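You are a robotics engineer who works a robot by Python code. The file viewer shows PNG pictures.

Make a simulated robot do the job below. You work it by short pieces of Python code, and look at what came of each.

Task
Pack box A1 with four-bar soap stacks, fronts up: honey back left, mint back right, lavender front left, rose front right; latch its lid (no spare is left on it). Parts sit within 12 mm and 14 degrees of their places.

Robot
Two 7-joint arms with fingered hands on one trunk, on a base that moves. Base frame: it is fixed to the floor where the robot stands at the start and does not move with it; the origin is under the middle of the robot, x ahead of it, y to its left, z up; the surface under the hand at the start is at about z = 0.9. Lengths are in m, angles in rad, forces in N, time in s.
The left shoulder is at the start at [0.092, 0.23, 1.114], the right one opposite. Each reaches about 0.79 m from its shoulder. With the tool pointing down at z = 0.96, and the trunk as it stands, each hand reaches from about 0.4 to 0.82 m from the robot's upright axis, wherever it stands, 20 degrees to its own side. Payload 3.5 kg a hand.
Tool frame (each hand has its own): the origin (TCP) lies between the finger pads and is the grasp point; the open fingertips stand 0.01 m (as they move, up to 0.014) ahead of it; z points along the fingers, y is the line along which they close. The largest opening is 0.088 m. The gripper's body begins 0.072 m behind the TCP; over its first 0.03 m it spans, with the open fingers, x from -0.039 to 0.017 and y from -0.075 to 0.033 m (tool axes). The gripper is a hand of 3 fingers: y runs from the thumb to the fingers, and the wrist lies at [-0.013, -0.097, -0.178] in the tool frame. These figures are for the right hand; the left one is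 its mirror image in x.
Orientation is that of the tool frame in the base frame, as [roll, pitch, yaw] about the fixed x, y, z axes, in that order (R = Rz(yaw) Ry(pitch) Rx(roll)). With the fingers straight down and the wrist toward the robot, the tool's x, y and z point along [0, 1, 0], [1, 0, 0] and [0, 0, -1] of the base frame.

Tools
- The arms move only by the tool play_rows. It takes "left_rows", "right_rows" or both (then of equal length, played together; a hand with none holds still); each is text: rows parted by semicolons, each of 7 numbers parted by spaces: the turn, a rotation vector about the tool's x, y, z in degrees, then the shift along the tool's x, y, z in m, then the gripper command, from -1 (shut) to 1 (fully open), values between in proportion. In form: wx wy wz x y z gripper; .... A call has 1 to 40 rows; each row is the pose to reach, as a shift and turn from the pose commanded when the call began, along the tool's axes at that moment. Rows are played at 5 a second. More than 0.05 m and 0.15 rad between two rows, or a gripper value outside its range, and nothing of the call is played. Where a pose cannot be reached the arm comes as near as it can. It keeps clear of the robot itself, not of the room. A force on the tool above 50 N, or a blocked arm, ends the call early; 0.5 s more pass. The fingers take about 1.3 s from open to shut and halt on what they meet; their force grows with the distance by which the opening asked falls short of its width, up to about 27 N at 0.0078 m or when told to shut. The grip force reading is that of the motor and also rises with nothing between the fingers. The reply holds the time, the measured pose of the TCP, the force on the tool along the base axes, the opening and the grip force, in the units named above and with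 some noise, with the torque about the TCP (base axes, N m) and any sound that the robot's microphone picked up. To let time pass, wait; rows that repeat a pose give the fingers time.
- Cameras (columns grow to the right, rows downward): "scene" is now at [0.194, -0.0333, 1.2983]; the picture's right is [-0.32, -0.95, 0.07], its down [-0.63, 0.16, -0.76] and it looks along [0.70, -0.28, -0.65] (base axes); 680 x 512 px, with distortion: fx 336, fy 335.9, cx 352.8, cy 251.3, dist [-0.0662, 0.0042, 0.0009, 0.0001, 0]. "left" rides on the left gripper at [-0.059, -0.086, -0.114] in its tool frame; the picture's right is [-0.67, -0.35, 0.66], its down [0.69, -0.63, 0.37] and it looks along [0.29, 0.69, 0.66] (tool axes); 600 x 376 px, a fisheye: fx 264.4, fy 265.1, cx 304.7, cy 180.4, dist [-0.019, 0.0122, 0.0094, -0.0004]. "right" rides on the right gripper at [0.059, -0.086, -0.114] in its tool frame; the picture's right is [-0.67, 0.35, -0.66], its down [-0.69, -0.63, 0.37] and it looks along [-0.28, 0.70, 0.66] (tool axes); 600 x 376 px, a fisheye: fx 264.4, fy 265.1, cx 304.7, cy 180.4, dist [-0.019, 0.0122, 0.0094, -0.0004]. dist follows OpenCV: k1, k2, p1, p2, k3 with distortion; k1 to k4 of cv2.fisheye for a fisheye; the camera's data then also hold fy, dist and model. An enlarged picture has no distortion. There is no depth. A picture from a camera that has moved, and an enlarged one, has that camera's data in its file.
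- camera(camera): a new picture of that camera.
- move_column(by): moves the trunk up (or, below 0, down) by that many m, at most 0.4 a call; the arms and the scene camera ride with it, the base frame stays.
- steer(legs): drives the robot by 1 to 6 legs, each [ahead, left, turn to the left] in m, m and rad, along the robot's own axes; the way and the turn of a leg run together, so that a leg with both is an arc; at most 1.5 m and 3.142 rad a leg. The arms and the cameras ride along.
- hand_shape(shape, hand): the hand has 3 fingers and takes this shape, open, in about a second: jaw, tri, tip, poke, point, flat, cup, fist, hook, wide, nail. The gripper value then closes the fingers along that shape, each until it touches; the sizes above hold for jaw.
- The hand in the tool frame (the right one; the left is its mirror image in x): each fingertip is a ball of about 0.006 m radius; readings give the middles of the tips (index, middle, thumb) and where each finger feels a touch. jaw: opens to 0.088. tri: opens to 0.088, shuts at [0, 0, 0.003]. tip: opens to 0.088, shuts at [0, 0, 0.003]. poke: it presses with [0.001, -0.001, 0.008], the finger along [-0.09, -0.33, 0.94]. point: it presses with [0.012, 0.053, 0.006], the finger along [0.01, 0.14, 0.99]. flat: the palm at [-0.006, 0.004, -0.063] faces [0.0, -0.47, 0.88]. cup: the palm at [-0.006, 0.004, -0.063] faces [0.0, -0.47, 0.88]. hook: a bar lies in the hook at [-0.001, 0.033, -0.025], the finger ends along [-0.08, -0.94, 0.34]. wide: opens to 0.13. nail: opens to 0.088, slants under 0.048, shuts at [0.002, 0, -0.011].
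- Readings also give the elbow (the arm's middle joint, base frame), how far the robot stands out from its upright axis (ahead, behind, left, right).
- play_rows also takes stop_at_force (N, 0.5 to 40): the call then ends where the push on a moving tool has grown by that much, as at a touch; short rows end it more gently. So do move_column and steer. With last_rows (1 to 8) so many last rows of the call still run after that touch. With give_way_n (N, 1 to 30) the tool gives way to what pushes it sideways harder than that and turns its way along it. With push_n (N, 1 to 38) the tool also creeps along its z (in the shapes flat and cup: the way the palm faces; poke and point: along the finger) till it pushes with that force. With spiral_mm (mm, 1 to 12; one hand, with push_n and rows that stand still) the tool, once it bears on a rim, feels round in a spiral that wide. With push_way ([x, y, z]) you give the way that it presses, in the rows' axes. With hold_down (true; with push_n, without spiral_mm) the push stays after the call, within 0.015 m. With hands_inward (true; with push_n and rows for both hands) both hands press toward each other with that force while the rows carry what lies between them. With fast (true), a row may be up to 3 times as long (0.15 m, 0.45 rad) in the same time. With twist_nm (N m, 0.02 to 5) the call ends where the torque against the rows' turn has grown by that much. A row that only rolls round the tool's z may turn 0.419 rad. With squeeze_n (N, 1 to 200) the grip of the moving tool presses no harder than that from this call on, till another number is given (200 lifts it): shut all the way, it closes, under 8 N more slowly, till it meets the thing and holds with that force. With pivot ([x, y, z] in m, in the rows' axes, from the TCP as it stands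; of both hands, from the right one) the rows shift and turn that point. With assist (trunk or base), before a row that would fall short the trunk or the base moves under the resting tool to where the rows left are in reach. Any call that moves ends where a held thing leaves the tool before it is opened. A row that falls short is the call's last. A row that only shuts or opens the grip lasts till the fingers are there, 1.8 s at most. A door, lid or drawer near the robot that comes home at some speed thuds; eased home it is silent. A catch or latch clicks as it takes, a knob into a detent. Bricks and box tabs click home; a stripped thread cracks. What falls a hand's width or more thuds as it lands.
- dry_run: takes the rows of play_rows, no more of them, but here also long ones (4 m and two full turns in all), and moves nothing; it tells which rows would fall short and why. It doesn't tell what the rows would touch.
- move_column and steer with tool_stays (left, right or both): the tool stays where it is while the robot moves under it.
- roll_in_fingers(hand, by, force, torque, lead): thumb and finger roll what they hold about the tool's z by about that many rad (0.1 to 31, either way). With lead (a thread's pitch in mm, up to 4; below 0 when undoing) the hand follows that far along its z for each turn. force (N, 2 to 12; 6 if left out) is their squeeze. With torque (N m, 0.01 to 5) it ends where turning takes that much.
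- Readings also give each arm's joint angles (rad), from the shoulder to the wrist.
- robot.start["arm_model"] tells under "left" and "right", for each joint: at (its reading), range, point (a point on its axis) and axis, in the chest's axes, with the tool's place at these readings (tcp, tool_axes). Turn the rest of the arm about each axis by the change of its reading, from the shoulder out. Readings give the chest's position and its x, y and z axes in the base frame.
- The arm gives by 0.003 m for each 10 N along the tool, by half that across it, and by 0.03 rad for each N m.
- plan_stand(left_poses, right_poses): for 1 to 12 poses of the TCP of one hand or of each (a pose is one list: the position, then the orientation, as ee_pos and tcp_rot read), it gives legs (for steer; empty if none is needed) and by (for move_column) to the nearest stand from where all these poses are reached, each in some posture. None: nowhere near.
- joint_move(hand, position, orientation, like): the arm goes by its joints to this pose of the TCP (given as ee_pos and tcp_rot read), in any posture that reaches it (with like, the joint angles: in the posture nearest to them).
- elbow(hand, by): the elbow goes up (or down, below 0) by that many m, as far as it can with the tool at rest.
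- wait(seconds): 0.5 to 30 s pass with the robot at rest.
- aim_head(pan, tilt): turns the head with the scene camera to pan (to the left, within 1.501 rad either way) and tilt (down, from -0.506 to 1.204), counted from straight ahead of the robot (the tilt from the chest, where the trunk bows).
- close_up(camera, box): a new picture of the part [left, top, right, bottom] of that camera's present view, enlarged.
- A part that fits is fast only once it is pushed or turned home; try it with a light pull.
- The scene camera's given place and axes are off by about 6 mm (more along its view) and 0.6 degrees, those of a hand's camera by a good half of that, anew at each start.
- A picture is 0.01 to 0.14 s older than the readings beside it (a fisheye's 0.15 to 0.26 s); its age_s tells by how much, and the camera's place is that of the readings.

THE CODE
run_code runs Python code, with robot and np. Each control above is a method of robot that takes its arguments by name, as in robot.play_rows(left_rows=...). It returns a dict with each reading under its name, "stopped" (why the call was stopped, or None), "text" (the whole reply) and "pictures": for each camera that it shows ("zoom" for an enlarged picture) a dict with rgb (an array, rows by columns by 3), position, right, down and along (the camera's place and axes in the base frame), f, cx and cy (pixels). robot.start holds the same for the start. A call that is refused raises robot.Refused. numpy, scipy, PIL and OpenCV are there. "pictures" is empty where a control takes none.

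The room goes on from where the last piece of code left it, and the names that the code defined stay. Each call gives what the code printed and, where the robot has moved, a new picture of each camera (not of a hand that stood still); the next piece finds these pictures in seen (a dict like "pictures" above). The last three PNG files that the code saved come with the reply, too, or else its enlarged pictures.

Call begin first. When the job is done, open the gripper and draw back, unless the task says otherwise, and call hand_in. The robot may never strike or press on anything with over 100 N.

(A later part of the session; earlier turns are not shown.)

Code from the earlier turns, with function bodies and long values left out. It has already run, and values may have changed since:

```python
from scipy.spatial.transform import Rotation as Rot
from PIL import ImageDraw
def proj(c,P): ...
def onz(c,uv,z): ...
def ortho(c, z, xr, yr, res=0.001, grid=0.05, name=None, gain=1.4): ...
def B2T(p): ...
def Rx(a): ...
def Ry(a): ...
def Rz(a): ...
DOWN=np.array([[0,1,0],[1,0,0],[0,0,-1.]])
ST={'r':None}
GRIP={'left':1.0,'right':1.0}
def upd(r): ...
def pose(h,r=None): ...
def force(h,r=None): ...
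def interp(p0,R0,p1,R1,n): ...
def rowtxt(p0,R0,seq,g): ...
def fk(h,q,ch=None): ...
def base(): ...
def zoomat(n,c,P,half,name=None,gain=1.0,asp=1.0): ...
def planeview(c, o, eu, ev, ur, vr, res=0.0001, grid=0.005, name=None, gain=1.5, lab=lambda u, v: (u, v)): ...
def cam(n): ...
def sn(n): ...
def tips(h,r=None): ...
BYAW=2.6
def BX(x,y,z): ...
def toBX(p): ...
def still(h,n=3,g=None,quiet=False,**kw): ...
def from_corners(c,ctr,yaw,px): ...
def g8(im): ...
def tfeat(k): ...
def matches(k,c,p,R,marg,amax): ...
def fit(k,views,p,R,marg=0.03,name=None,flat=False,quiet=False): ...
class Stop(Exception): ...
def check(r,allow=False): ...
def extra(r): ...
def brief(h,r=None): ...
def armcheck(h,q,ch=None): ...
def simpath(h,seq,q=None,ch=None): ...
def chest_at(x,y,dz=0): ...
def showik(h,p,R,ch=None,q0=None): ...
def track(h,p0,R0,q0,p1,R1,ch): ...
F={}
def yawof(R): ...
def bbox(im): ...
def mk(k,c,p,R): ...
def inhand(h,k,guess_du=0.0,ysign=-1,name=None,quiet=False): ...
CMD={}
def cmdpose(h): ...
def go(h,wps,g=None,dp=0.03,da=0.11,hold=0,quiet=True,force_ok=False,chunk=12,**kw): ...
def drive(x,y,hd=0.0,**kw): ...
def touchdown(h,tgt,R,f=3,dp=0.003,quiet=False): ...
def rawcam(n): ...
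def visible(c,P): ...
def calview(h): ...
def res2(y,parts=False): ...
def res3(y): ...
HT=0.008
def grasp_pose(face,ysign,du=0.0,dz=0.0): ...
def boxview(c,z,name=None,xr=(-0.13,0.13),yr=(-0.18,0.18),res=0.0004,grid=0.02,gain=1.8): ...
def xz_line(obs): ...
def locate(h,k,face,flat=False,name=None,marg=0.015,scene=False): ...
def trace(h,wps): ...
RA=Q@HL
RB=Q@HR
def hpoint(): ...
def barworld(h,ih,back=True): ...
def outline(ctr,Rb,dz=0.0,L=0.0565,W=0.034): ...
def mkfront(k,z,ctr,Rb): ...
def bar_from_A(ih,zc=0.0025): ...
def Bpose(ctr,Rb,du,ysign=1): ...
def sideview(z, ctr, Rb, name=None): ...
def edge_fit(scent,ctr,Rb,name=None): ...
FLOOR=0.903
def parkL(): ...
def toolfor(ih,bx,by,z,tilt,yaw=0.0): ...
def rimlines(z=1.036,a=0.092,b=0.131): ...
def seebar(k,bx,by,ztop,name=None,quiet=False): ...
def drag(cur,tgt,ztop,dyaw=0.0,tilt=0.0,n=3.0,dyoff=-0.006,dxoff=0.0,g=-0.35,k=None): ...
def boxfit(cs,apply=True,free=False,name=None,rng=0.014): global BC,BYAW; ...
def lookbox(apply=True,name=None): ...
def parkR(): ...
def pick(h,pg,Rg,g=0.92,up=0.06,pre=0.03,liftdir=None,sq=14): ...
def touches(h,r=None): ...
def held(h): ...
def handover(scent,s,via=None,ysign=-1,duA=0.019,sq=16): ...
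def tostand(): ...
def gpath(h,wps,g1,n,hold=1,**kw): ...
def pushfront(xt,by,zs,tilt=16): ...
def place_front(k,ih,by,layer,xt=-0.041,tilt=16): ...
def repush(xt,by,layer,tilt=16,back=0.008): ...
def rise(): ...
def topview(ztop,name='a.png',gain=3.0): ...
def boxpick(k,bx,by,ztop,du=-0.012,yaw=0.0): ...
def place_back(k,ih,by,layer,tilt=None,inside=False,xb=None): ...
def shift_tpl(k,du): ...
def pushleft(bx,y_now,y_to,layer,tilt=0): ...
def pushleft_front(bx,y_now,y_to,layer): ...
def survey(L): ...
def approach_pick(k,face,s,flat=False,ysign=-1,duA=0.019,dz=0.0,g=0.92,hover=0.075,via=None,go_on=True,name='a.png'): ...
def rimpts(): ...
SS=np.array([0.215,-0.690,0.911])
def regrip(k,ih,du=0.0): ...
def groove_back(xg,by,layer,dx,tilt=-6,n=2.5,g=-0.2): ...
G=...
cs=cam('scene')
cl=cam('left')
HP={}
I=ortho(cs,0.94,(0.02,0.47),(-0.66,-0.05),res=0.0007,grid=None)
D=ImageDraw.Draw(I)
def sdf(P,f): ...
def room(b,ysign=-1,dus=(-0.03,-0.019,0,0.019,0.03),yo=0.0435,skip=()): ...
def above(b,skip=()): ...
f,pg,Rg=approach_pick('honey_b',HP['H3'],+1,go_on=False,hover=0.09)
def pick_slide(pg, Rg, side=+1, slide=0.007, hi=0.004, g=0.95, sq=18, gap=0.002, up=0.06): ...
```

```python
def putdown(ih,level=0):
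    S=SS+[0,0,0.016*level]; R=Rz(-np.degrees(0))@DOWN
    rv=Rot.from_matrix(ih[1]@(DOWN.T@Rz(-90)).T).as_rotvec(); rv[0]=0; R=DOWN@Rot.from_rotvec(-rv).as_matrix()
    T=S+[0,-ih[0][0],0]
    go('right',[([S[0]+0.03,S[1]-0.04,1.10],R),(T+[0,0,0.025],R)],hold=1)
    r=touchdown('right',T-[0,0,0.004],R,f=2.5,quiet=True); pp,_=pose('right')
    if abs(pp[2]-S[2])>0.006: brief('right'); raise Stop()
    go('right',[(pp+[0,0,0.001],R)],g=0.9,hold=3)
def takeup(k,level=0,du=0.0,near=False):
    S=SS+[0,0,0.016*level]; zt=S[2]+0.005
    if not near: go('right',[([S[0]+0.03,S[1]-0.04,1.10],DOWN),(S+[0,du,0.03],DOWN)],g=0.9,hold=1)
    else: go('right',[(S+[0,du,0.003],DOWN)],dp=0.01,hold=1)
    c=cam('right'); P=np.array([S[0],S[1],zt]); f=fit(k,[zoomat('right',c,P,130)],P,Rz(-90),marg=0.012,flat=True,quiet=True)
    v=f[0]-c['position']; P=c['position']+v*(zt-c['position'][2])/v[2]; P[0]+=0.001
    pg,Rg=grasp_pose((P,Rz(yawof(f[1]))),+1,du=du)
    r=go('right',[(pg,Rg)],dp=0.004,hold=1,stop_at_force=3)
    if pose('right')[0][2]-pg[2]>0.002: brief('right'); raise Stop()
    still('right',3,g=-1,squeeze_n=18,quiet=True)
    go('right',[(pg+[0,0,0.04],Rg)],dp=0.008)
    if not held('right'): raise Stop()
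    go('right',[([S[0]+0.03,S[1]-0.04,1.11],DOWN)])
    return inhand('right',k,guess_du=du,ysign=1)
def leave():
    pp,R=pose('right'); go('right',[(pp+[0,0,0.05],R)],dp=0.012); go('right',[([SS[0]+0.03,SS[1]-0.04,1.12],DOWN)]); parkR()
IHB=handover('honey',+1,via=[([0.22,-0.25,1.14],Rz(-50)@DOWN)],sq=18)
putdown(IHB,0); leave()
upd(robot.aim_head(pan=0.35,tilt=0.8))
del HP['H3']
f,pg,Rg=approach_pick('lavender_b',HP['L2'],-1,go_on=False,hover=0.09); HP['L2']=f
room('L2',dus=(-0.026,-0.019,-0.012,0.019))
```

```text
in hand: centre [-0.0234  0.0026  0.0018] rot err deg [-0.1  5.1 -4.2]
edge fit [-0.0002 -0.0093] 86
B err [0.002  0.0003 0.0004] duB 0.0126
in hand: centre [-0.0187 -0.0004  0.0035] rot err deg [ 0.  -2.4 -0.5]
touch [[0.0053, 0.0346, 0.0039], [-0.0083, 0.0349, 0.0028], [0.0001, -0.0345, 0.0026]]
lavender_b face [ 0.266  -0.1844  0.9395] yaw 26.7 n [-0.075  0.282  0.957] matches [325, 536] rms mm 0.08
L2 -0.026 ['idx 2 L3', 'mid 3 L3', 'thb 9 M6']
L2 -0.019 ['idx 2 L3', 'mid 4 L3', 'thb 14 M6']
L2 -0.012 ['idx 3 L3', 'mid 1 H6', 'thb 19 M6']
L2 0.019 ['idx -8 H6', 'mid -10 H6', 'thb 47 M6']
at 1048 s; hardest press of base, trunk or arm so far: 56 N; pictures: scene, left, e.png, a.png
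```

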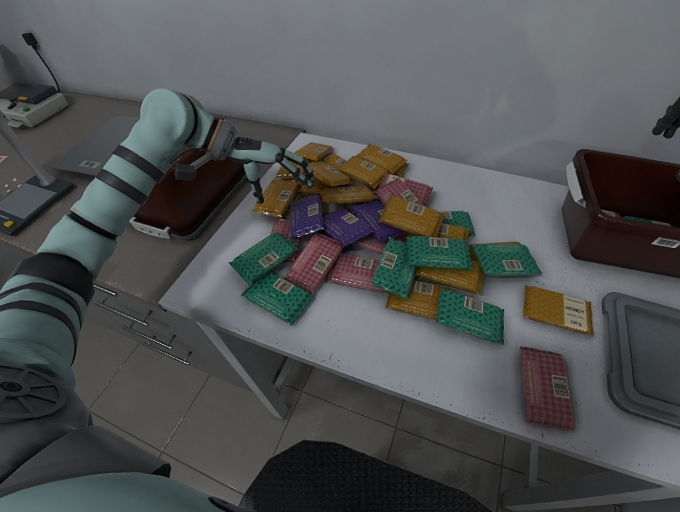

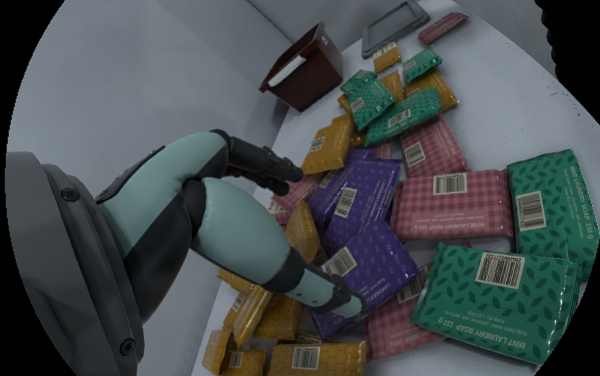

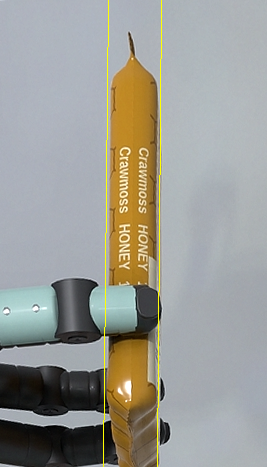

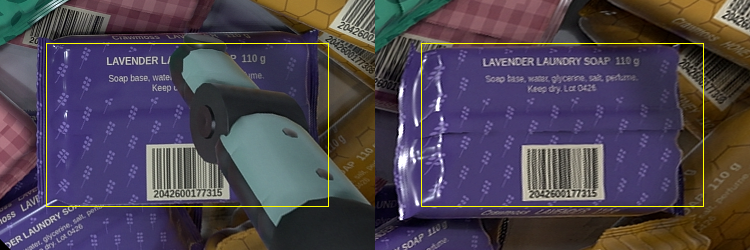

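```python
room('L2',dus=(-0.022,),yo=0.049)
pg,Rg=grasp_pose(HP['L2'],-1,du=-0.021)
pick_slide(pg,Rg,side=-1,slide=0.001,hi=0.003,g=0.8,gap=0.002)
IH=inhand('left','lavender_b',guess_du=-0.021,name='h.png')
```

```text
L2 -0.022 ['idx 3 L3', 'mid 5 L3', 'thb 8 M6']
PLAN WARN left [(0, ['low arm 1.041'])] [(0, ['low arm 1.041'])] [ 0.57  0.78 -0.14  1.34  2.07 -1.54 -0.54]
Traceback (most recent call last):
  File "code101", line 4, in <module>
    pick_slide(pg,Rg,side=-1,slide=0.001,hi=0.003,g=0.8,gap=0.002)
    ~~~~~~~~~~^^^^^^^^^^^^^^^^^^^^^^^^^^^^^^^^^^^^^^^^^^^^^^^^^^^^
  File "code99", line 10, in pick_slide
    r=go(h,[(p0,Rg)],dp=0.003,stop_at_force=2); print('down',(Rg.T@(pose(h)[0]-pg)).round(4),r['stopped'] is not None,touches(h))
  File "code45", line 14, in go
    if W: print('PLAN WARN',h,W[:2],W[-1:],q.round(2)); raise Stop()
                                                        ^^^^^^^^^^^^
Stop
at 1053 s; hardest press of base, trunk or arm so far: 56 N; pictures: scene, left
```

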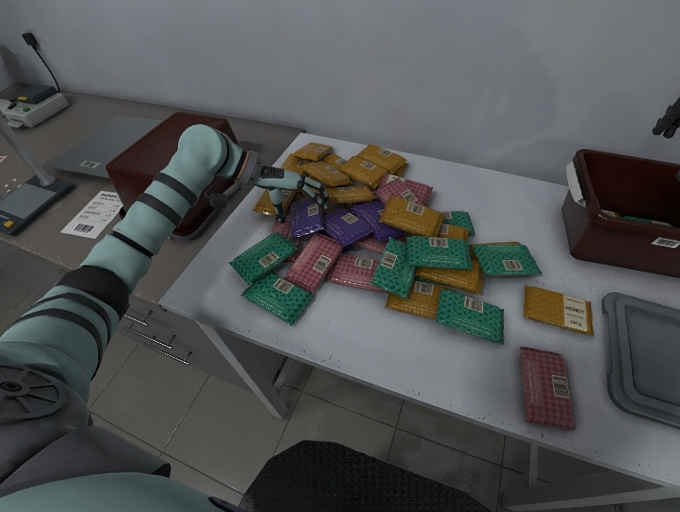

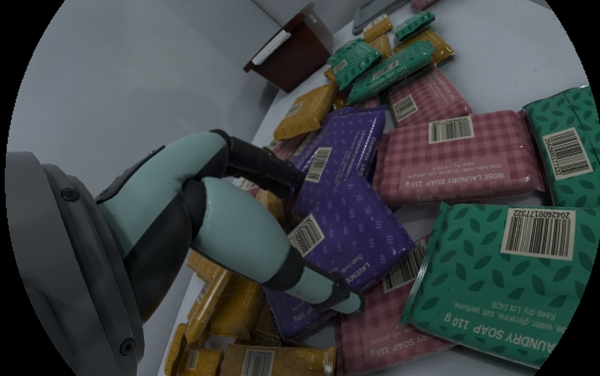

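```python
def elbow_to(h,z):
    e=B2T(ST['r'][h+'_elbow'])[2]
    if abs(e-z)>0.03: r=upd(robot.elbow(hand=h,by=float(z-e))); CMD.pop(h,None); check(r)
brief('left'); p,R=pose('left'); go('left',[(p-R[:,2]*0.04,R)],force_ok=True)
elbow_to('left',1.24); brief('left'); print(fk('left',ST['r']['left_joint angles'])[2])
pick_slide(pg,Rg,side=-1,slide=0.001,hi=0.003,g=0.8,gap=0.002); brief('left')
IH=inhand('left','lavender_b',guess_du=-0.021,name='h.png')
```

```text
left p [ 0.2468 -0.1918  0.9594] z [ 0.07 -0.28 -0.96] y [ 0.45 -0.85  0.28] F [-0.2 -0.6 -0.1] open 0.0797 gf 0.0 q [ 0.57  0.83 -0.13  1.39  2.11 -1.56 -0.49] elb [-0.08 -0.04  1.05] 
left p [ 0.2438 -0.1797  0.9992] z [ 0.07 -0.28 -0.96] y [ 0.45 -0.85  0.28] F [-0.1 -0.  -0.1] open 0.0797 gf 0.2 q [ 1.07  1.36 -1.19  1.45  2.8  -0.97 -0.99] elb [-0.07  0.02  1.22] 
right p [ 0.2707 -0.6996  1.2009] z [-0. -0. -1.] y [ 1.  0. -0.] F [-0.   0.1  1.2] open 0.0816 gf 0.1 q [ 1.86  1.25 -1.41  1.74  1.87 -1.48  1.38] elb [-0.03 -0.92  1.35] 
  > left hand out of reach, approached as far as the arm can: row 1
Traceback (most recent call last):
  File "code102", line 6, in <module>
    elbow_to('left',1.24); brief('left'); print(fk('left',ST['r']['left_joint angles'])[2])
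    ~~~~~~~~^^^^^^^^^^^^^
  File "code102", line 4, in elbow_to
    if abs(e-z)>0.03: r=upd(robot.elbow(hand=h,by=float(z-e))); CMD.pop(h,None); check(r)
                                                                                 ~~~~~^^^
  File "code38", line 8, in check
    extra(r); raise Stop()
              ^^^^^^^^^^^^
Stop
at 1058 s; hardest press of base, trunk or arm so far: 56 N; pictures: scene, left
```

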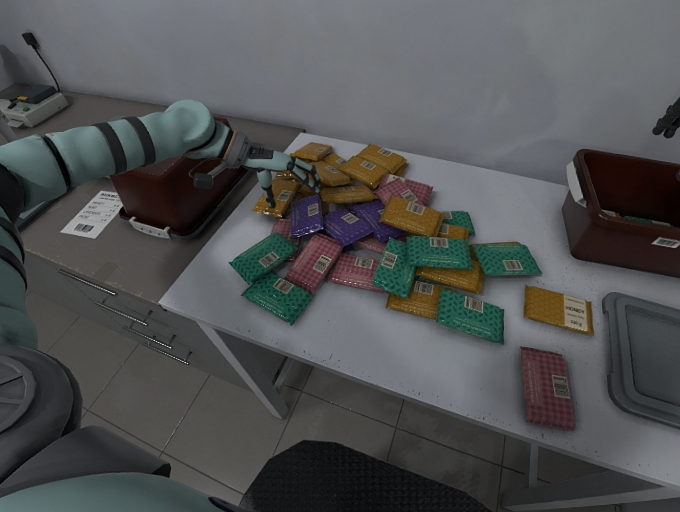

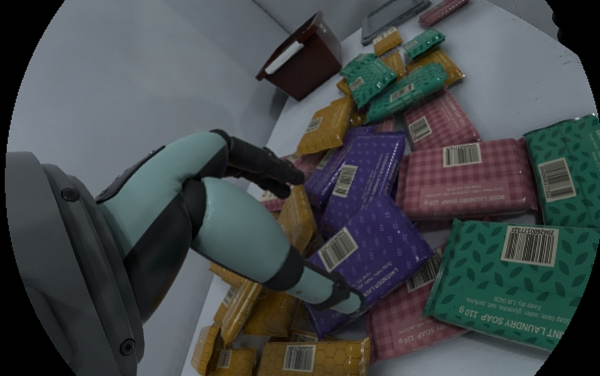

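```python
go('left',[([0.24,-0.24,1.12],Rz(-40)@DOWN)],quiet=False)
drive(-0.28,-0.35); brief('left')
go('left',[(pg+[0,0.02,0.14],Rg)],quiet=False)
print(trace('left',[(pg-Rg[:,2]*0.06,Rg),(pg,Rg)]))
```

```text
left p [ 0.2393 -0.2429  1.1181] z [ 0.  0. -1.] y [ 0.77 -0.64  0.  ] F [ 0.2 -0.4  0.1] open 0.0797 gf 0.1 q [ 1.61  1.42 -1.41  1.8   2.07 -1.    0.29] elb [-0.06 -0.    1.31] 
base [-0.2799 -0.3528 -0.0067] None [0.615, 0.248, 0.555, 0.501]
left p [ 0.2422 -0.1081  1.118 ] z [ 0. -0. -1.] y [ 0.76 -0.65  0.  ] F [-0.1 -0.2  0.8] open 0.0797 gf 0.0 q [ 1.61  1.42 -1.41  1.8   2.07 -1.    0.29] elb [-0.06  0.13  1.31] 
left p [ 0.2468 -0.1778  1.0772] z [ 0.08 -0.28 -0.96] y [ 0.45 -0.85  0.28] F [ 0.4 -0.8  0.4] open 0.0797 gf 0.1 q [ 1.27  1.28 -1.16  1.7   2.38 -0.81 -0.44] elb [-0.04  0.13  1.24] 
end [ 1.04  1.07 -1.19  1.57  2.26 -0.62 -0.68] q6max -0.62 q5 2.26..2.35 q7 -0.68..-0.49 e 0.000 elb [-0.02  0.1   1.16]
at 1066 s; hardest press of base, trunk or arm so far: 56 N; pictures: scene, right, left
```

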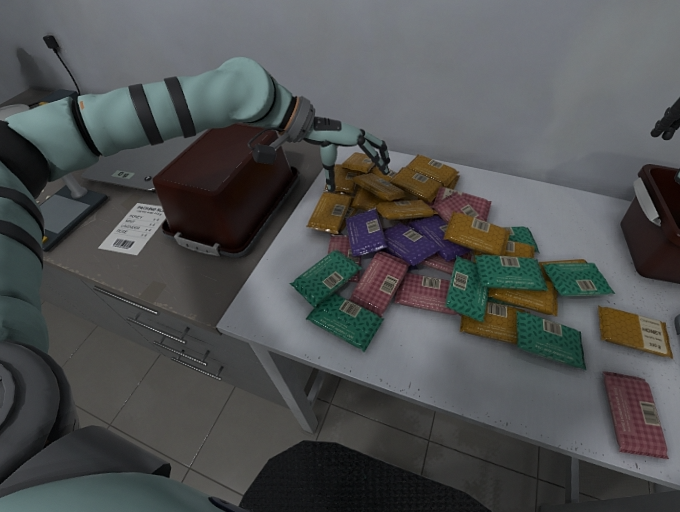

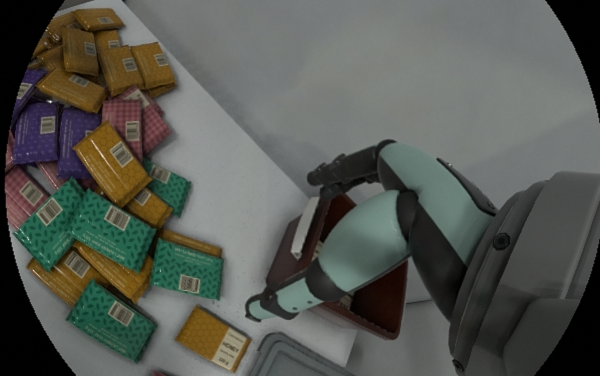

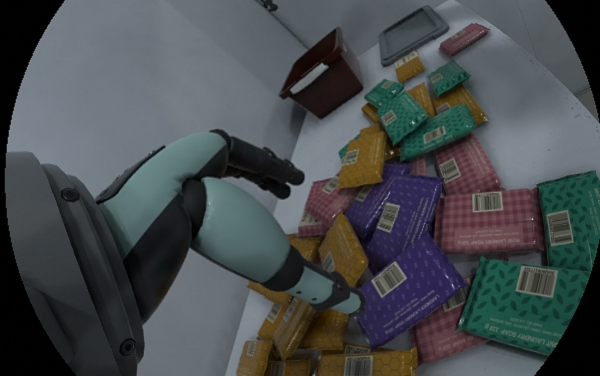

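```python
print(onz(sn('scene'),[(207,190),(153,177),(275,140)],1.035))
f=locate('left','lavender_b',HP['L2'],scene=True); HP['L2']=f
pg,Rg=grasp_pose(HP['L2'],-1,du=-0.021)
pick_slide(pg,Rg,side=-1,slide=0.001,hi=0.003,g=0.8,gap=0.002); brief('left')
IH=inhand('left','lavender_b',guess_du=-0.021,name='h.png')
```

```text
[[0.1826 0.0885 1.035 ]
 [0.1834 0.2173 1.035 ]
 [0.3668 0.0468 1.035 ]]
lavender_b face [ 0.2639 -0.1849  0.9403] yaw 26.7 n [-0.074  0.282  0.956] matches [677, 628] rms mm 0.14
down [-0.0005  0.0064 -0.0021] False [None, None, None]
slid [-0.0013  0.0104  0.0003] False [None, None, None]
touch [[-0.0048, 0.0364, 0.002], [0.0088, 0.0347, 0.0035], [-0.0003, -0.0332, 0.0028]]
left p [ 0.2482 -0.2028  0.9995] z [ 0.07 -0.28 -0.96] y [ 0.44 -0.85  0.28] F [-0.6  0.6 -1.3] open 0.0726 gf 18.2 q [ 1.17  1.15 -1.21  1.66  2.26 -0.67 -0.52] elb [-0.03  0.11  1.2 ] 
in hand: centre [ 0.0266 -0.0008  0.0025] rot err deg [-0.6 -5.1 -6.3]
at 1085 s; hardest press of base, trunk or arm so far: 56 N; pictures: scene, left, h.png
```

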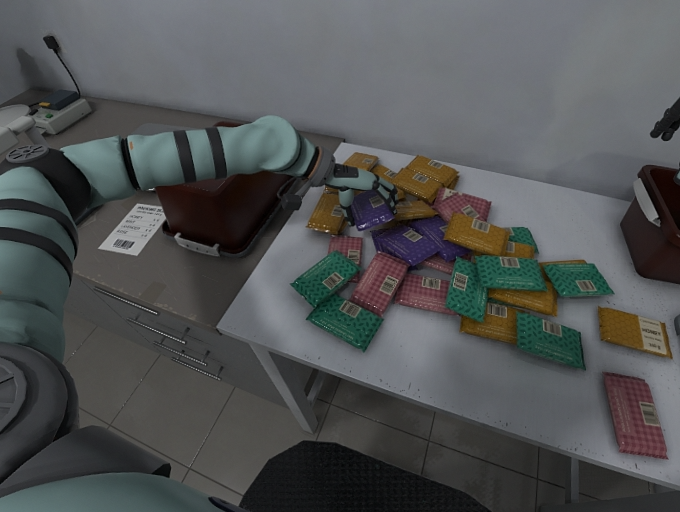

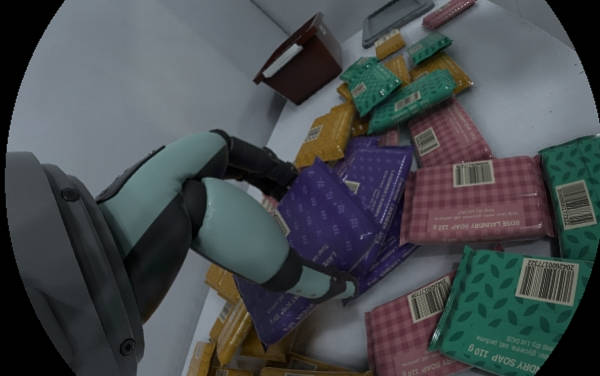

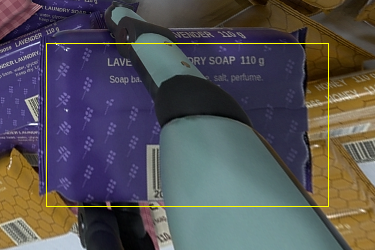

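```python
IHB=handover('lavender',-1,via=[([0.23,-0.22,1.14],Rz(-50)@DOWN)],duA=0.026,sq=18)
tostand()
putdown(IHB,1); IHB=takeup('lavender_f',1,near=True)
sb=place_front('lavender_f',IHB,0.058,2,xt=-0.0345)
rise(); c=lookbox()
survey([('lavender',-0.038,0.057,2),('honey',0.038,0.056,1),('rose',-0.036,-0.058,1),('mint',0.036,-0.058,1)])
topview(FLOOR+0.032)
```

```text
in hand: centre [ 0.0265 -0.0002  0.0003] rot err deg [-0.7 -4.6 -5.9]
edge fit [-0.0019 -0.0351] 61
B err [-0.0004 -0.0016 -0.0011] duB -0.0095
in hand: centre [0.009  0.001  0.0044] rot err deg [ 1.4 -4.5 -0.6]
touch [[0.0061, 0.0372, 0.0002], [-0.0107, 0.0373, 0.0033], [0.0003, -0.0326, 0.0039]]
base [-0.2338 -0.6335 -0.0017] None [0.611, 0.259, 0.558, 0.484]
  > right_touch: [[0.0052, 0.0384, 0.0006], [-0.0101, 0.0371, 0.0037], [0.0002, -0.0315, 0.0033]]
in hand: centre [ 0.0011 -0.001   0.0029] rot err deg [-0.6 -0.5 -0.1]
in hand: centre [-0.0008 -0.0008  0.0014] rot err deg [-0.6 -0.4 -0.1]
touchdown dz -0.0022 True tips [[0.0055, 0.0641, 0.9239], [0.0057, 0.0492, 0.9231], [-0.0662, 0.0589, 0.9461]]
push: tips [[0.0024, 0.9246], [0.0075, 0.9262], [-0.0508, 0.9432]] F [ 0.7 -0.1 -0.1] True [[0.0052, 0.028, 0.0069], None, None]
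lavender_f box xy [-0.0392  0.0574  0.9386] at nominal z [-0.0385  0.056 ] yaw -1.6 tilt [-0.1 -0.1]
box shift [0.002 0.003] yaw -0.42  n 101 nx+- 41 46 ny+- 14 0 med 0.35 mm
BC [ 0.4425 -0.8278  0.    ] BYAW 4.95
lavender_f box xy [-0.0433  0.0567  0.9348] at nominal z [-0.0434  0.0566] yaw -1.3 tilt [0.1 0.1]
honey_f box xy [0.0382 0.0546 0.922 ] at nominal z [0.0392 0.0553] yaw -0.2 tilt [0.2 0.6]
rose_f box xy [-0.0398 -0.0555  0.921 ] at nominal z [-0.0396 -0.0557] yaw 0.5 tilt [ 0.6 -1.9]
mint_f box xy [ 0.0303 -0.0591  0.9181] at nominal z [ 0.0301 -0.059 ] yaw 0.9 tilt [-0.6  0.6]
at 1159 s; hardest press of base, trunk or arm so far: 56 N; pictures: scene, right, left, e.png, a.png
```

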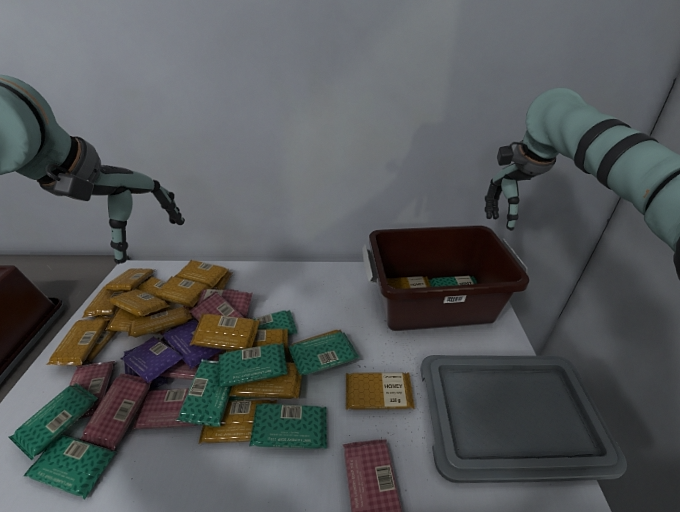

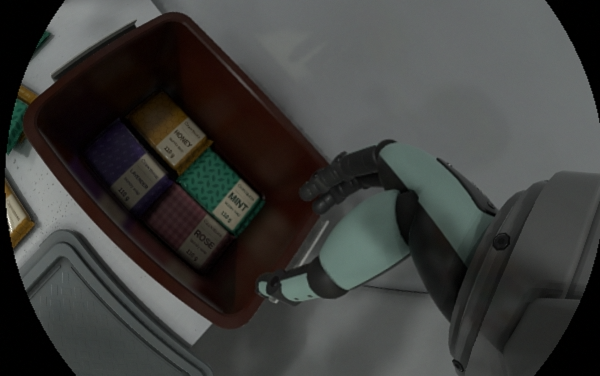

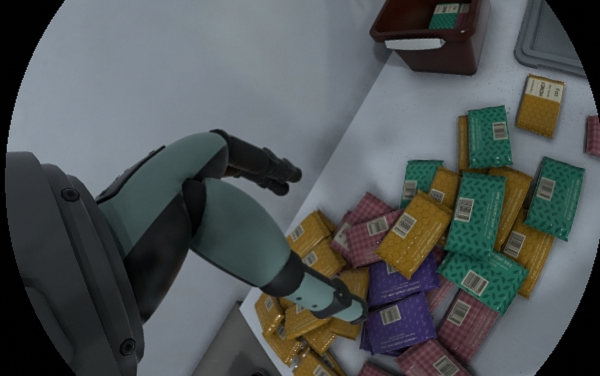

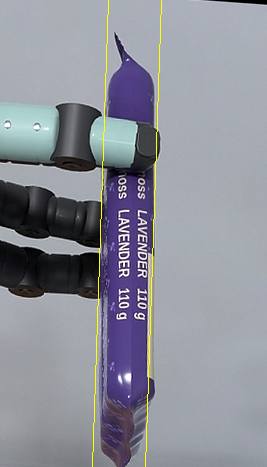

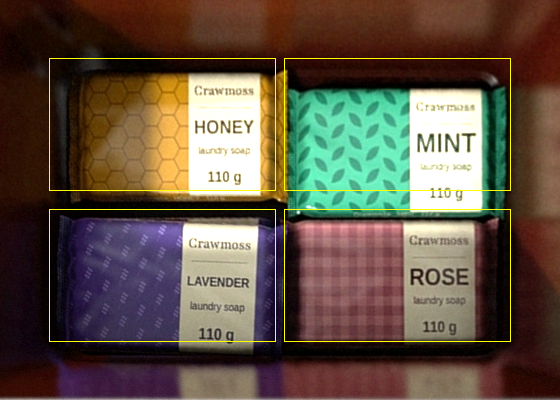

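```python
def place_back(k,ih,by,layer,tilt=None,xb=0.037):
    zs=FLOOR+0.016*(layer-1); tilt=tilt if tilt is not None else (-7 if layer==1 else -10); t=np.radians(-tilt)
    zc=zs+0.016+0.0005+0.0075+0.0378*np.sin(t)
    hd=zc-FLOOR+0.0532*np.sin(t)+0.011
    x0=min(0.0785+0.104*hd-0.0015-(0.0532*np.cos(t)-0.011*np.sin(t)),xb)
    p,R,yc=toolfor(ih,x0,by,zc,tilt)
    go('right',[([p[0]-0.004,p[1],1.12],R),([p[0]-0.004,p[1],1.085],R)],hold=1)
    go('right',[(p+[-0.002,0,0.04],R)],dp=0.02,hold=1)
    r=go('right',[(p,R)],dp=0.003,stop_at_force=2.5); dz=pose('right')[0][2]-p[2]
    print('x0 %.4f dz %.4f'%(x0,dz),r['stopped'] is not None,'err',((pose('right')[0]-p)@Rz(BYAW)).round(4))
    if dz>0.004: brief('right'); extra(r); raise Stop()
    pp,_=pose('right'); gpath('right',(p+[0,0,max(dz,0)]+R[:,1]*(yc-0.0035),R),0.68,1,hold=4)
    print('open',toBX(tips('right')).round(4).tolist(),touches('right'))
    pp,_=pose('right'); go('right',[(pp+[-0.002,0,0.025],R)],dp=0.008,hold=1)
    return seebar(k,x0,by,zs+0.016)
IHB=takeup('honey_f',0)
sb=place_back('honey_f',IHB,0.058,2)
rise(); c=lookbox()
survey([('lavender',-0.038,0.057,2),('honey',0.038,0.056,2)])
topview(FLOOR+0.032)
parkR()
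```

```text
in hand: centre [ 0.0026 -0.0019  0.0027] rot err deg [ 0.3 -3.7  1.2]
x0 0.0335 dz -0.0026 False err [ 0.0014  0.0005 -0.0026]
open [[0.0703, 0.06, 0.954], [0.0711, 0.0445, 0.9552], [-0.013, 0.0525, 0.9414]] [None, None, [-0.0025, -0.0478, 0.0086]]
honey_f box xy [0.0308 0.0539 0.9402] at nominal z [0.0349 0.052 ] yaw 0.4 tilt [-0.2  0.3]
box shift [-0.0009 -0.0037] yaw -0.07  n 103 nx+- 40 49 ny+- 14 0 med 0.16 mm
BC [ 0.4419 -0.8316  0.    ] BYAW 4.88
lavender_f box xy [-0.0444  0.0559  0.937 ] at nominal z [-0.0442  0.0563] yaw -1.2 tilt [0.9 0.1]
honey_f box xy [0.0302 0.054  0.9392] at nominal z [0.0315 0.0549] yaw 0.2 tilt [0.8 0.5]
at 1185 s; hardest press of base, trunk or arm so far: 56 N; pictures: scene, right, a.png
```

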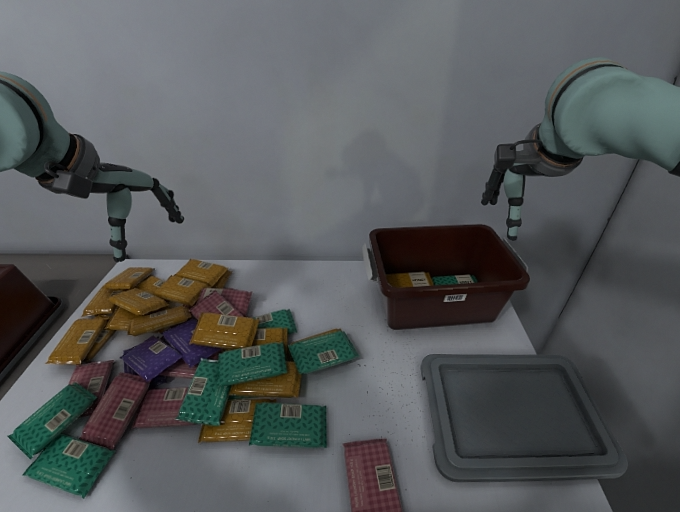

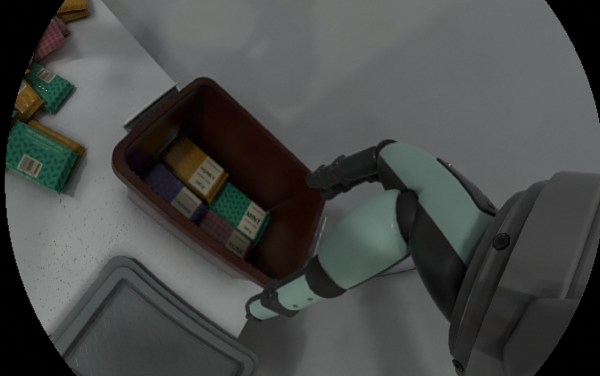

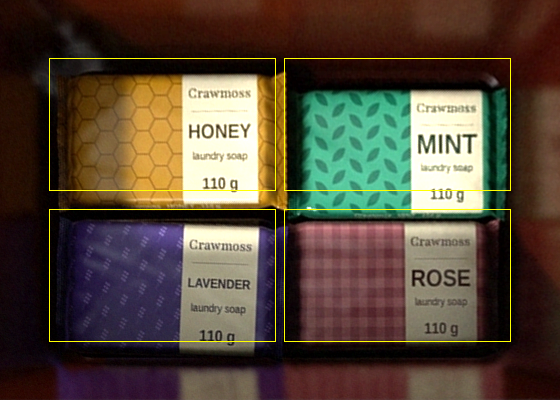

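```python
def thumb_move(k,bx,by,layer,rel,dx,tilt=-6,n=2.5,g=-0.2,sink=0.006):
    # rel: where the thumb tip's middle comes down, from the bar's centre along x
    zt=FLOOR+0.016*layer; R=Rz(BYAW)@Ry(tilt)@DOWN; tip=np.array([0,-0.024,0.003])
    p=BX(bx+rel,by,zt+0.007)-R@tip
    if pose('right')[0][2]>1.05: go('right',[([p[0],p[1],1.11],R)],g=g)
    go('right',[(p+[0,0,0.015],R)],g=g,dp=0.02,hold=3)
    s=seebar(k,bx,by,zt); x,y=s[3][:2]
    tip=np.array(ST['r']['right_fingertips'][2]); p=BX(x+rel,y,zt+0.007)-R@tip
    r=go('right',[(p+[0,0,0.004],R),(p-[0,0,sink],R)],dp=0.002,stop_at_force=2); print('thumb',toBX(tips('right'))[2],touches('right'))
    p0,R0=pose('right'); p1=p0+Rz(BYAW)@np.array([dx,0,0])
    seq=[(p0,R0)]*3+interp(p0,R0,p1,R0,int(abs(dx)/0.001)+1)+[(p1,R0)]
    kw={'push_n':n} if n else {}
    r=upd(robot.play_rows(right_rows=rowtxt(p0,R0,seq,GRIP['right']),**kw)); CMD.clear(); check(r); print('thumb',toBX(tips('right'))[2],touches('right'),force('right').round(1))
    pp,RR=pose('right'); go('right',[(pp+[0,0,0.015],RR)],dp=0.008,hold=1)
    return seebar(k,bx+dx,by,zt)
thumb_move('honey_f',0.0315,0.055,2,-0.0375,0.005,n=2)
thumb_move('lavender_f',-0.044,0.056,2,0.020,0.007,n=3)
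rise(); c=lookbox()
survey([('lavender',-0.038,0.057,2),('honey',0.038,0.056,2)])
topview(FLOOR+0.032)
```

```text
honey_f box xy [0.0303 0.0583 0.9371] at nominal z [0.0321 0.0574] yaw 0.3 tilt [-0.2  0.2]
thumb [-0.0038  0.0568  0.9381] [None, None, [0.0027, -0.0278, 0.0093]]
thumb [0.     0.0583 0.9382] [None, None, None] [-0.3  0.4  0.1]
honey_f box xy [0.0397 0.0577 0.9374] at nominal z [0.0418 0.0566] yaw 0.3 tilt [-0.5  0.1]
lavender_f box xy [-0.0438  0.0587  0.9361] at nominal z [-0.0434  0.0582] yaw -1.0 tilt [ 0.  -0.2]
thumb [-0.023   0.0568  0.9431] [None, None, None]
thumb [-0.0162  0.0584  0.9424] [None, None, [0.0026, -0.027, 0.0102]] [-0.7  0.6  3.1]
lavender_f box xy [-0.0423  0.0577  0.9376] at nominal z [-0.0413  0.0565] yaw -1.2 tilt [ 0.  -0.3]
box shift [0.0002 0.0037] yaw 0.19  n 109 nx+- 49 46 ny+- 14 0 med 0.14 mm
BC [ 0.4417 -0.8279  0.    ] BYAW 5.07
lavender_f box xy [-0.0434  0.0555  0.936 ] at nominal z [-0.0433  0.0557] yaw -1.2 tilt [ 0.2 -0. ]
honey_f box xy [0.0362 0.0535 0.9392] at nominal z [0.0377 0.0545] yaw 0.1 tilt [0.1 0.6]
at 1209 s; hardest press of base, trunk or arm so far: 56 N; pictures: scene, right, a.png
```

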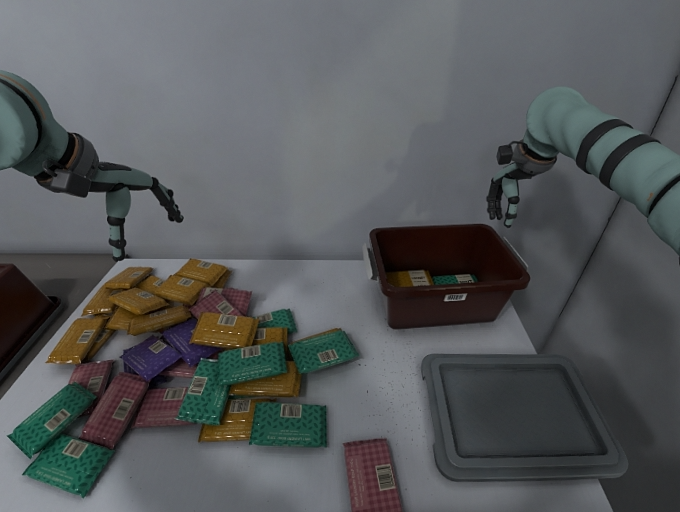

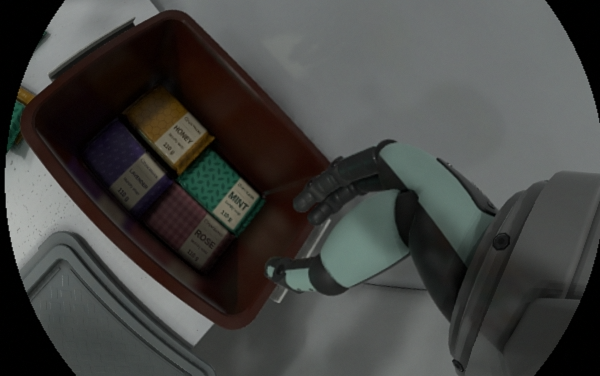

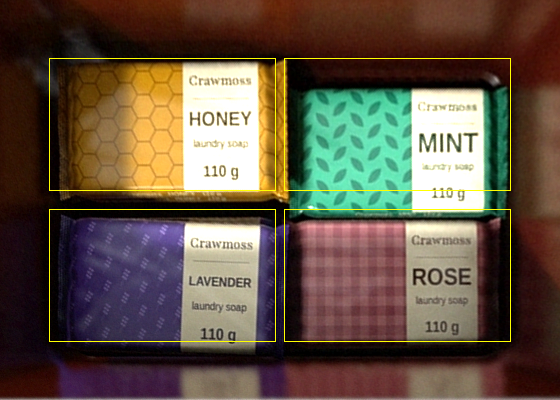

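```python
def place_front(k,ih,by,layer,tilt=14,x_land=-0.036):
    zs=FLOOR+0.016*(layer-1); t=np.radians(tilt); x0=max(-(0.0785+0.104*(zs-FLOOR+0.025))+0.051,x_land+0.0045)
    zc=zs+0.0072+0.0393*np.sin(t)
    p,R,yc=toolfor(ih,x0,by,zc,tilt)
    go('right',[([p[0],p[1],1.12],R),([p[0],p[1],1.085],R)],hold=1)
    go('right',[(p+Rz(BYAW)@np.array([0.003,0,0.05]),R)],dp=0.02,hold=1)
    r=go('right',[(p+[0,0,0.012],R)],dp=0.005,stop_at_force=3)
    if r['stopped']: brief('right'); extra(r); print(toBX(pose('right')[0])); raise Stop()
    r=go('right',[(p-[0,0,0.003],R)],dp=0.002,stop_at_force=2); dz=pose('right')[0][2]-p[2]
    print('x0 %.4f touchdown dz %.4f'%(x0,dz),r['stopped'] is not None,'err',((pose('right')[0]-p)@Rz(BYAW)).round(4))
    if dz>0.006: brief('right'); extra(r); raise Stop()
    pp,_=pose('right'); p1=pp+R[:,1]*(yc+0.001)+[0,0,0.0015]
    go('right',[(p1,R)],g=0.72,hold=4); print('open',touches('right'))
    go('right',[(p1+Rz(BYAW)@np.array([0.002,0,0.006]),R),(p1+Rz(BYAW)@np.array([0.005,0,0.03]),R)],dp=0.006,hold=1)
    return seebar(k,x_land,by,zs+0.016)
parkR()
drive(-0.38,-0.60)
upd(robot.aim_head(pan=0.0,tilt=0.8))
f,pg,Rg=approach_pick('rose_b',F['R2'],+1,flat=True,via=[([0.10,-0.55,1.13],Rz(-50)@DOWN)],name=None)
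IHB=handover('rose',+1,sq=18)
tostand()
putdown(IHB,0); IHB=takeup('rose_f',0,near=True)
sb=place_front('rose_f',IHB,-0.0595,2)
rise(); c=lookbox()
survey([('lavender',-0.040,0.057,2),('honey',0.038,0.056,2),('rose',-0.037,-0.058,2)])
topview(FLOOR+0.032)
```

```text
base [-0.3858 -0.5972 -0.0027] None [0.61, 0.258, 0.56, 0.507]
rose_b face [ 0.0719 -0.6676  0.9169] yaw 7.8 n [ 0.004 -0.     1.   ] matches [310, 523] rms mm 0.08
left p [ 0.0928 -0.6667  0.9112] z [ 0.  0. -1.] y [ 0.13 -0.99 -0.  ] F [-0.2  0.2 -0.1] open 0.0722 gf 17.8 q [ 1.28  0.46 -1.28  1.4   1.76 -0.96 -0.1 ] elb [-0.05 -0.32  1.14] 
  > left_touch: [[-0.0038, 0.0351, 0.0002], [0.0101, 0.0349, 0.003], [-0.0014, -0.0343, 0.0028]]
lifted: opening 0.0722 [-0.5  0.2 -1.2]
in hand: centre [-0.0187  0.0006  0.0031] rot err deg [ 1.4  5.5 -0.8]
edge fit [ 0.0019 -0.0022] 78
B err [-0.0006 -0.0001  0.0011] duB 0.0173
in hand: centre [-0.0077 -0.0019  0.0018] rot err deg [0.1 0.6 0.7]
touch [[0.005, 0.0332, 0.0033], [-0.0095, 0.0334, 0.0032], [0.0004, -0.0359, 0.0033]]
base [-0.2328 -0.6356 -0.0047] None [0.608, 0.257, 0.563, 0.482]
  > right_touch: [[0.0046, 0.0326, 0.0038], [-0.0092, 0.0333, 0.0045], [-0.0001, -0.0368, 0.0031]]
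in hand: centre [ 0.0036 -0.004   0.0026] rot err deg [ 0.8 -0.6  0.2]
x0 -0.0315 touchdown dz -0.0006 True err [ 0.0017  0.0021 -0.0006]
open [None, [-0.0111, 0.0458, 0.0107], [0.0033, -0.0516, 0.0081]]
rose_f box xy [-0.0352 -0.0604  0.9376] at nominal z [-0.0346 -0.0613] yaw -0.9 tilt [ 0.4 -2.2]
box shift [ 0.0019 -0.0008] yaw -0.26  n 108 nx+- 48 47 ny+- 13 0 med 0.25 mm
BC [ 0.4437 -0.8285  0.    ] BYAW 4.81
lavender_f box xy [-0.0433  0.0554  0.9362] at nominal z [-0.0432  0.0557] yaw -1.1 tilt [0.3 0.1]
honey_f box xy [0.0362 0.0534 0.9394] at nominal z [0.0377 0.0545] yaw 0.2 tilt [0.1 0.7]
rose_f box xy [-0.0365 -0.0604  0.9377] at nominal z [-0.0361 -0.0607] yaw -0.7 tilt [ 0.9 -1.6]
at 1318 s; hardest press of base, trunk or arm so far: 56 N; pictures: scene, right, e.png, a.png
```

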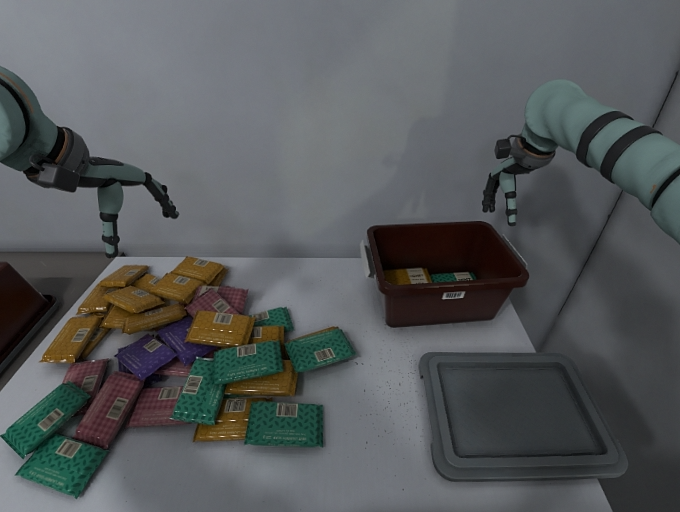

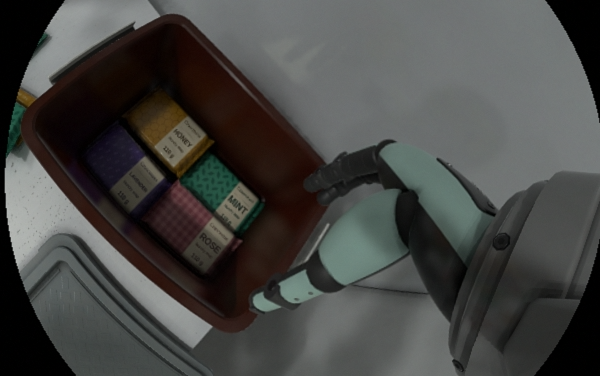

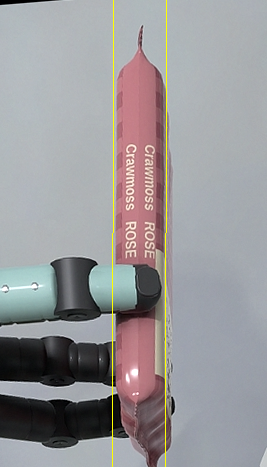

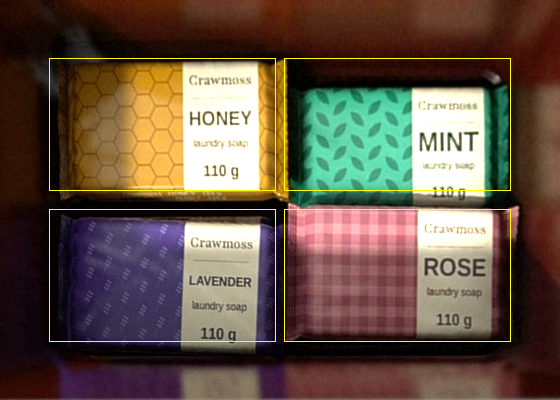

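```python
import inspect
HP.pop('L2',None)
parkR(); drive(-0.35,-0.66); upd(robot.aim_head(pan=0.0,tilt=0.8)); print(base())
room('M2'); above('M2')
print(RA.round(2),RB.round(2))
c=cam('scene'); z=zoomat('scene',c,np.array([0.23,-0.45,0.93]),130,name='a.png',asp=1.3)
```

```text
base [-0.3462 -0.6604  0.0033] None [0.609, 0.256, 0.562, 0.508]
[-0.3459 -0.6604  0.0033]
M2 -0.03 ['idx 34 M3', 'mid 29 M3', 'thb 56 H5']
M2 -0.019 ['idx 30 M3', 'mid 27 M3', 'thb 46 H5']
M2 0 ['idx 27 H5', 'mid 13 H5', 'thb 31 H5']
M2 0.019 ['idx 9 H5', 'mid -3 H5', 'thb 19 H5']
M2 0.03 ['idx -1 H5', 'mid -2 H5', 'thb 17 H5']
M2 covered by {}
[[-0.71  0.71  0.  ]
 [ 0.    0.   -1.  ]
 [-0.71 -0.71  0.  ]] [[ 0.71  0.71  0.  ]
 [ 0.    0.    1.  ]
 [ 0.71 -0.71  0.  ]]
at 1326 s; hardest press of base, trunk or arm so far: 56 N; pictures: scene, right, left, a.png
```

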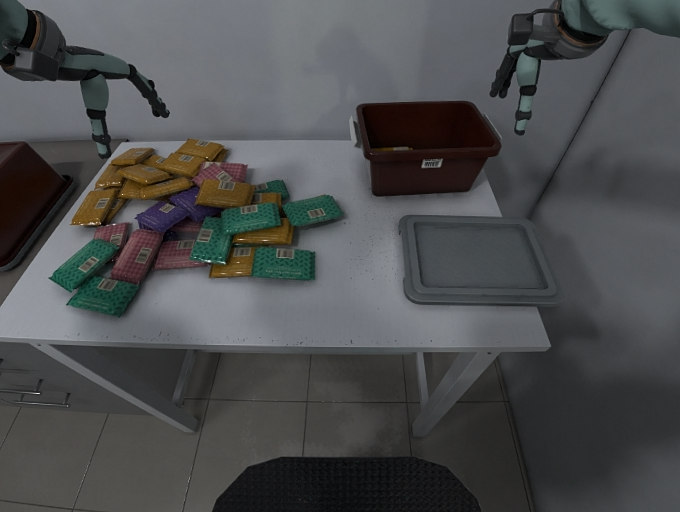

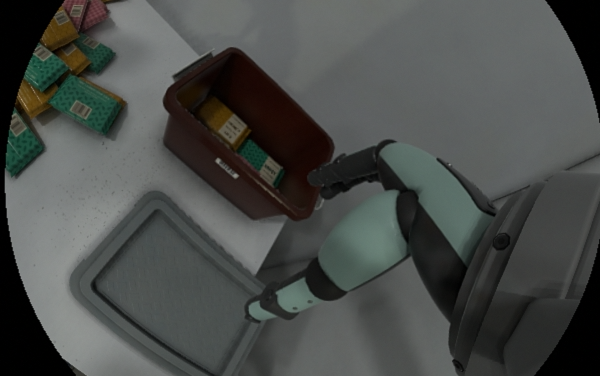

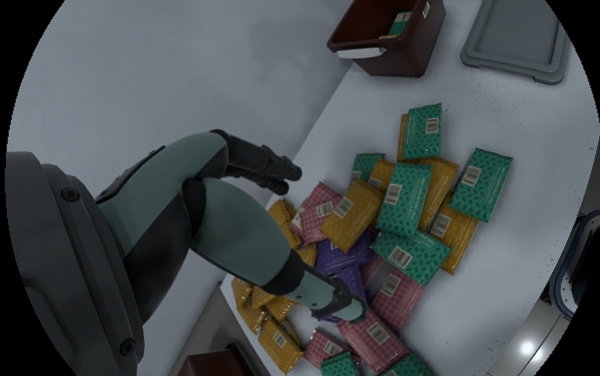

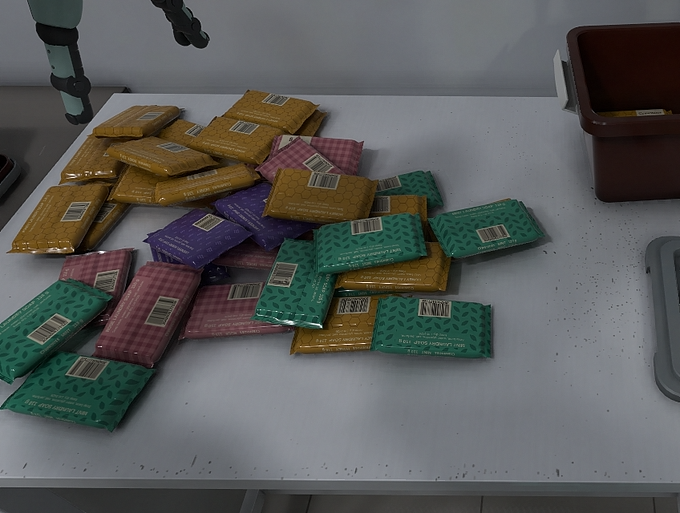

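```python
f,pg,Rg=approach_pick('mint_b',HP['M2'],-1)
IHB=handover('mint',-1,sq=18); HP.pop('M2')
```

```text
mint_b face [ 0.1486 -0.5436  0.9275] yaw 92.5 n [ 0.02  -0.183  0.983] matches [150, 357] rms mm 0.13
touch on the way in, short by 0.0128
  > left_touch: [-, [0.0127, 0.0509, 0.0099], -]
left p [ 0.15   -0.5621  0.932 ] z [-0.02  0.19 -0.98] y [ 1.    0.05 -0.01] F [ 0.2 -0.1  0.4] open 0.0844 gf 0.0 q [ 1.55  0.72 -1.68  1.84  1.29 -1.6   2.13] elb [-0.01 -0.33  1.23] STOP stopped in row 6 (left hand): the force on the tool changed by as much as was asked; the c
Traceback (most recent call last):
  File "code114", line 1, in <module>
    f,pg,Rg=approach_pick('mint_b',HP['M2'],-1)
            ~~~~~~~~~~~~~^^^^^^^^^^^^^^^^^^^^^^
  File "code91", line 14, in approach_pick
    go('left',[(pg-Rg[:,2]*0.06,Rg)]); pick('left',pg,Rg,g=g,sq=18)
                                       ~~~~^^^^^^^^^^^^^^^^^^^^^^^^
  File "code79", line 8, in pick
    if r['stopped']: brief(h); raise Stop()
                               ^^^^^^^^^^^^
Stop
at 1340 s; hardest press of base, trunk or arm so far: 56 N; pictures: scene, left, a.png
```

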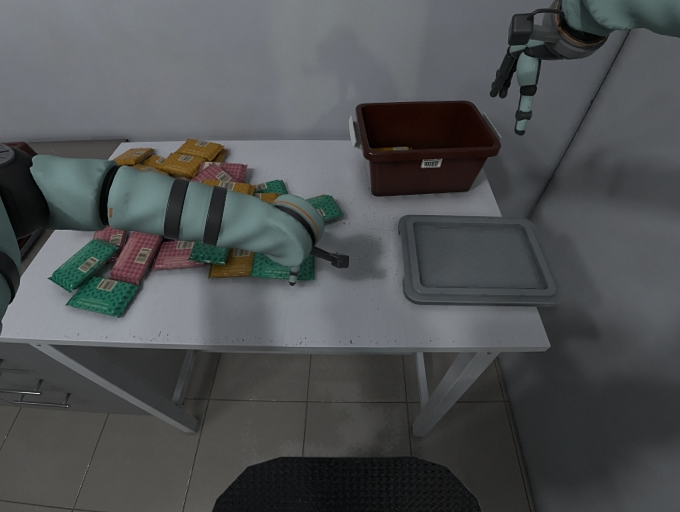

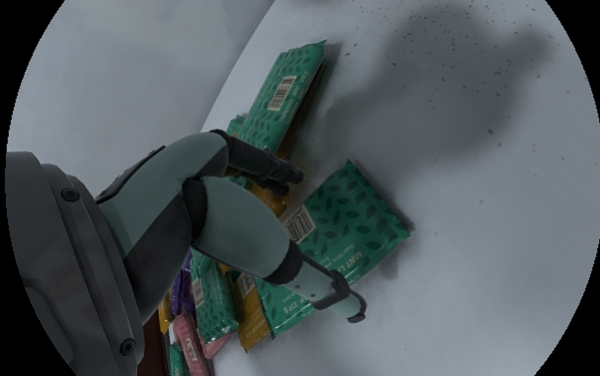

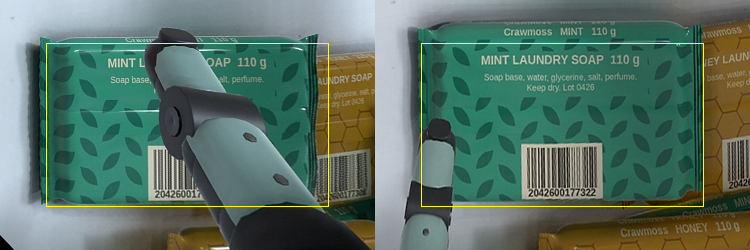

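```python
p,R=pose('left'); go('left',[(p-R[:,2]*0.02,R)],dp=0.008); go('left',[(p-R[:,2]*0.06+[0.03,-0.02,0],R)],hold=1)
c=cam('left'); z=zoomat('left',c,np.array([0.2,-0.55,0.925]),120,name='b.png',gain=1.5)
I=planeview(z,np.array([0.2,-0.55,0.925]),np.array([0,-1.,0]),np.array([1.,0,0]),(-0.1,0.1),(-0.1,0.1),res=0.0003,grid=0.02,gain=1.6); I.save('c.png')
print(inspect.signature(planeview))
```

```text
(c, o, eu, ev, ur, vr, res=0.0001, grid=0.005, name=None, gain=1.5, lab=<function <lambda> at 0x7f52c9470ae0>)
at 1345 s; hardest press of base, trunk or arm so far: 56 N; pictures: scene, left, b.png, c.png
```

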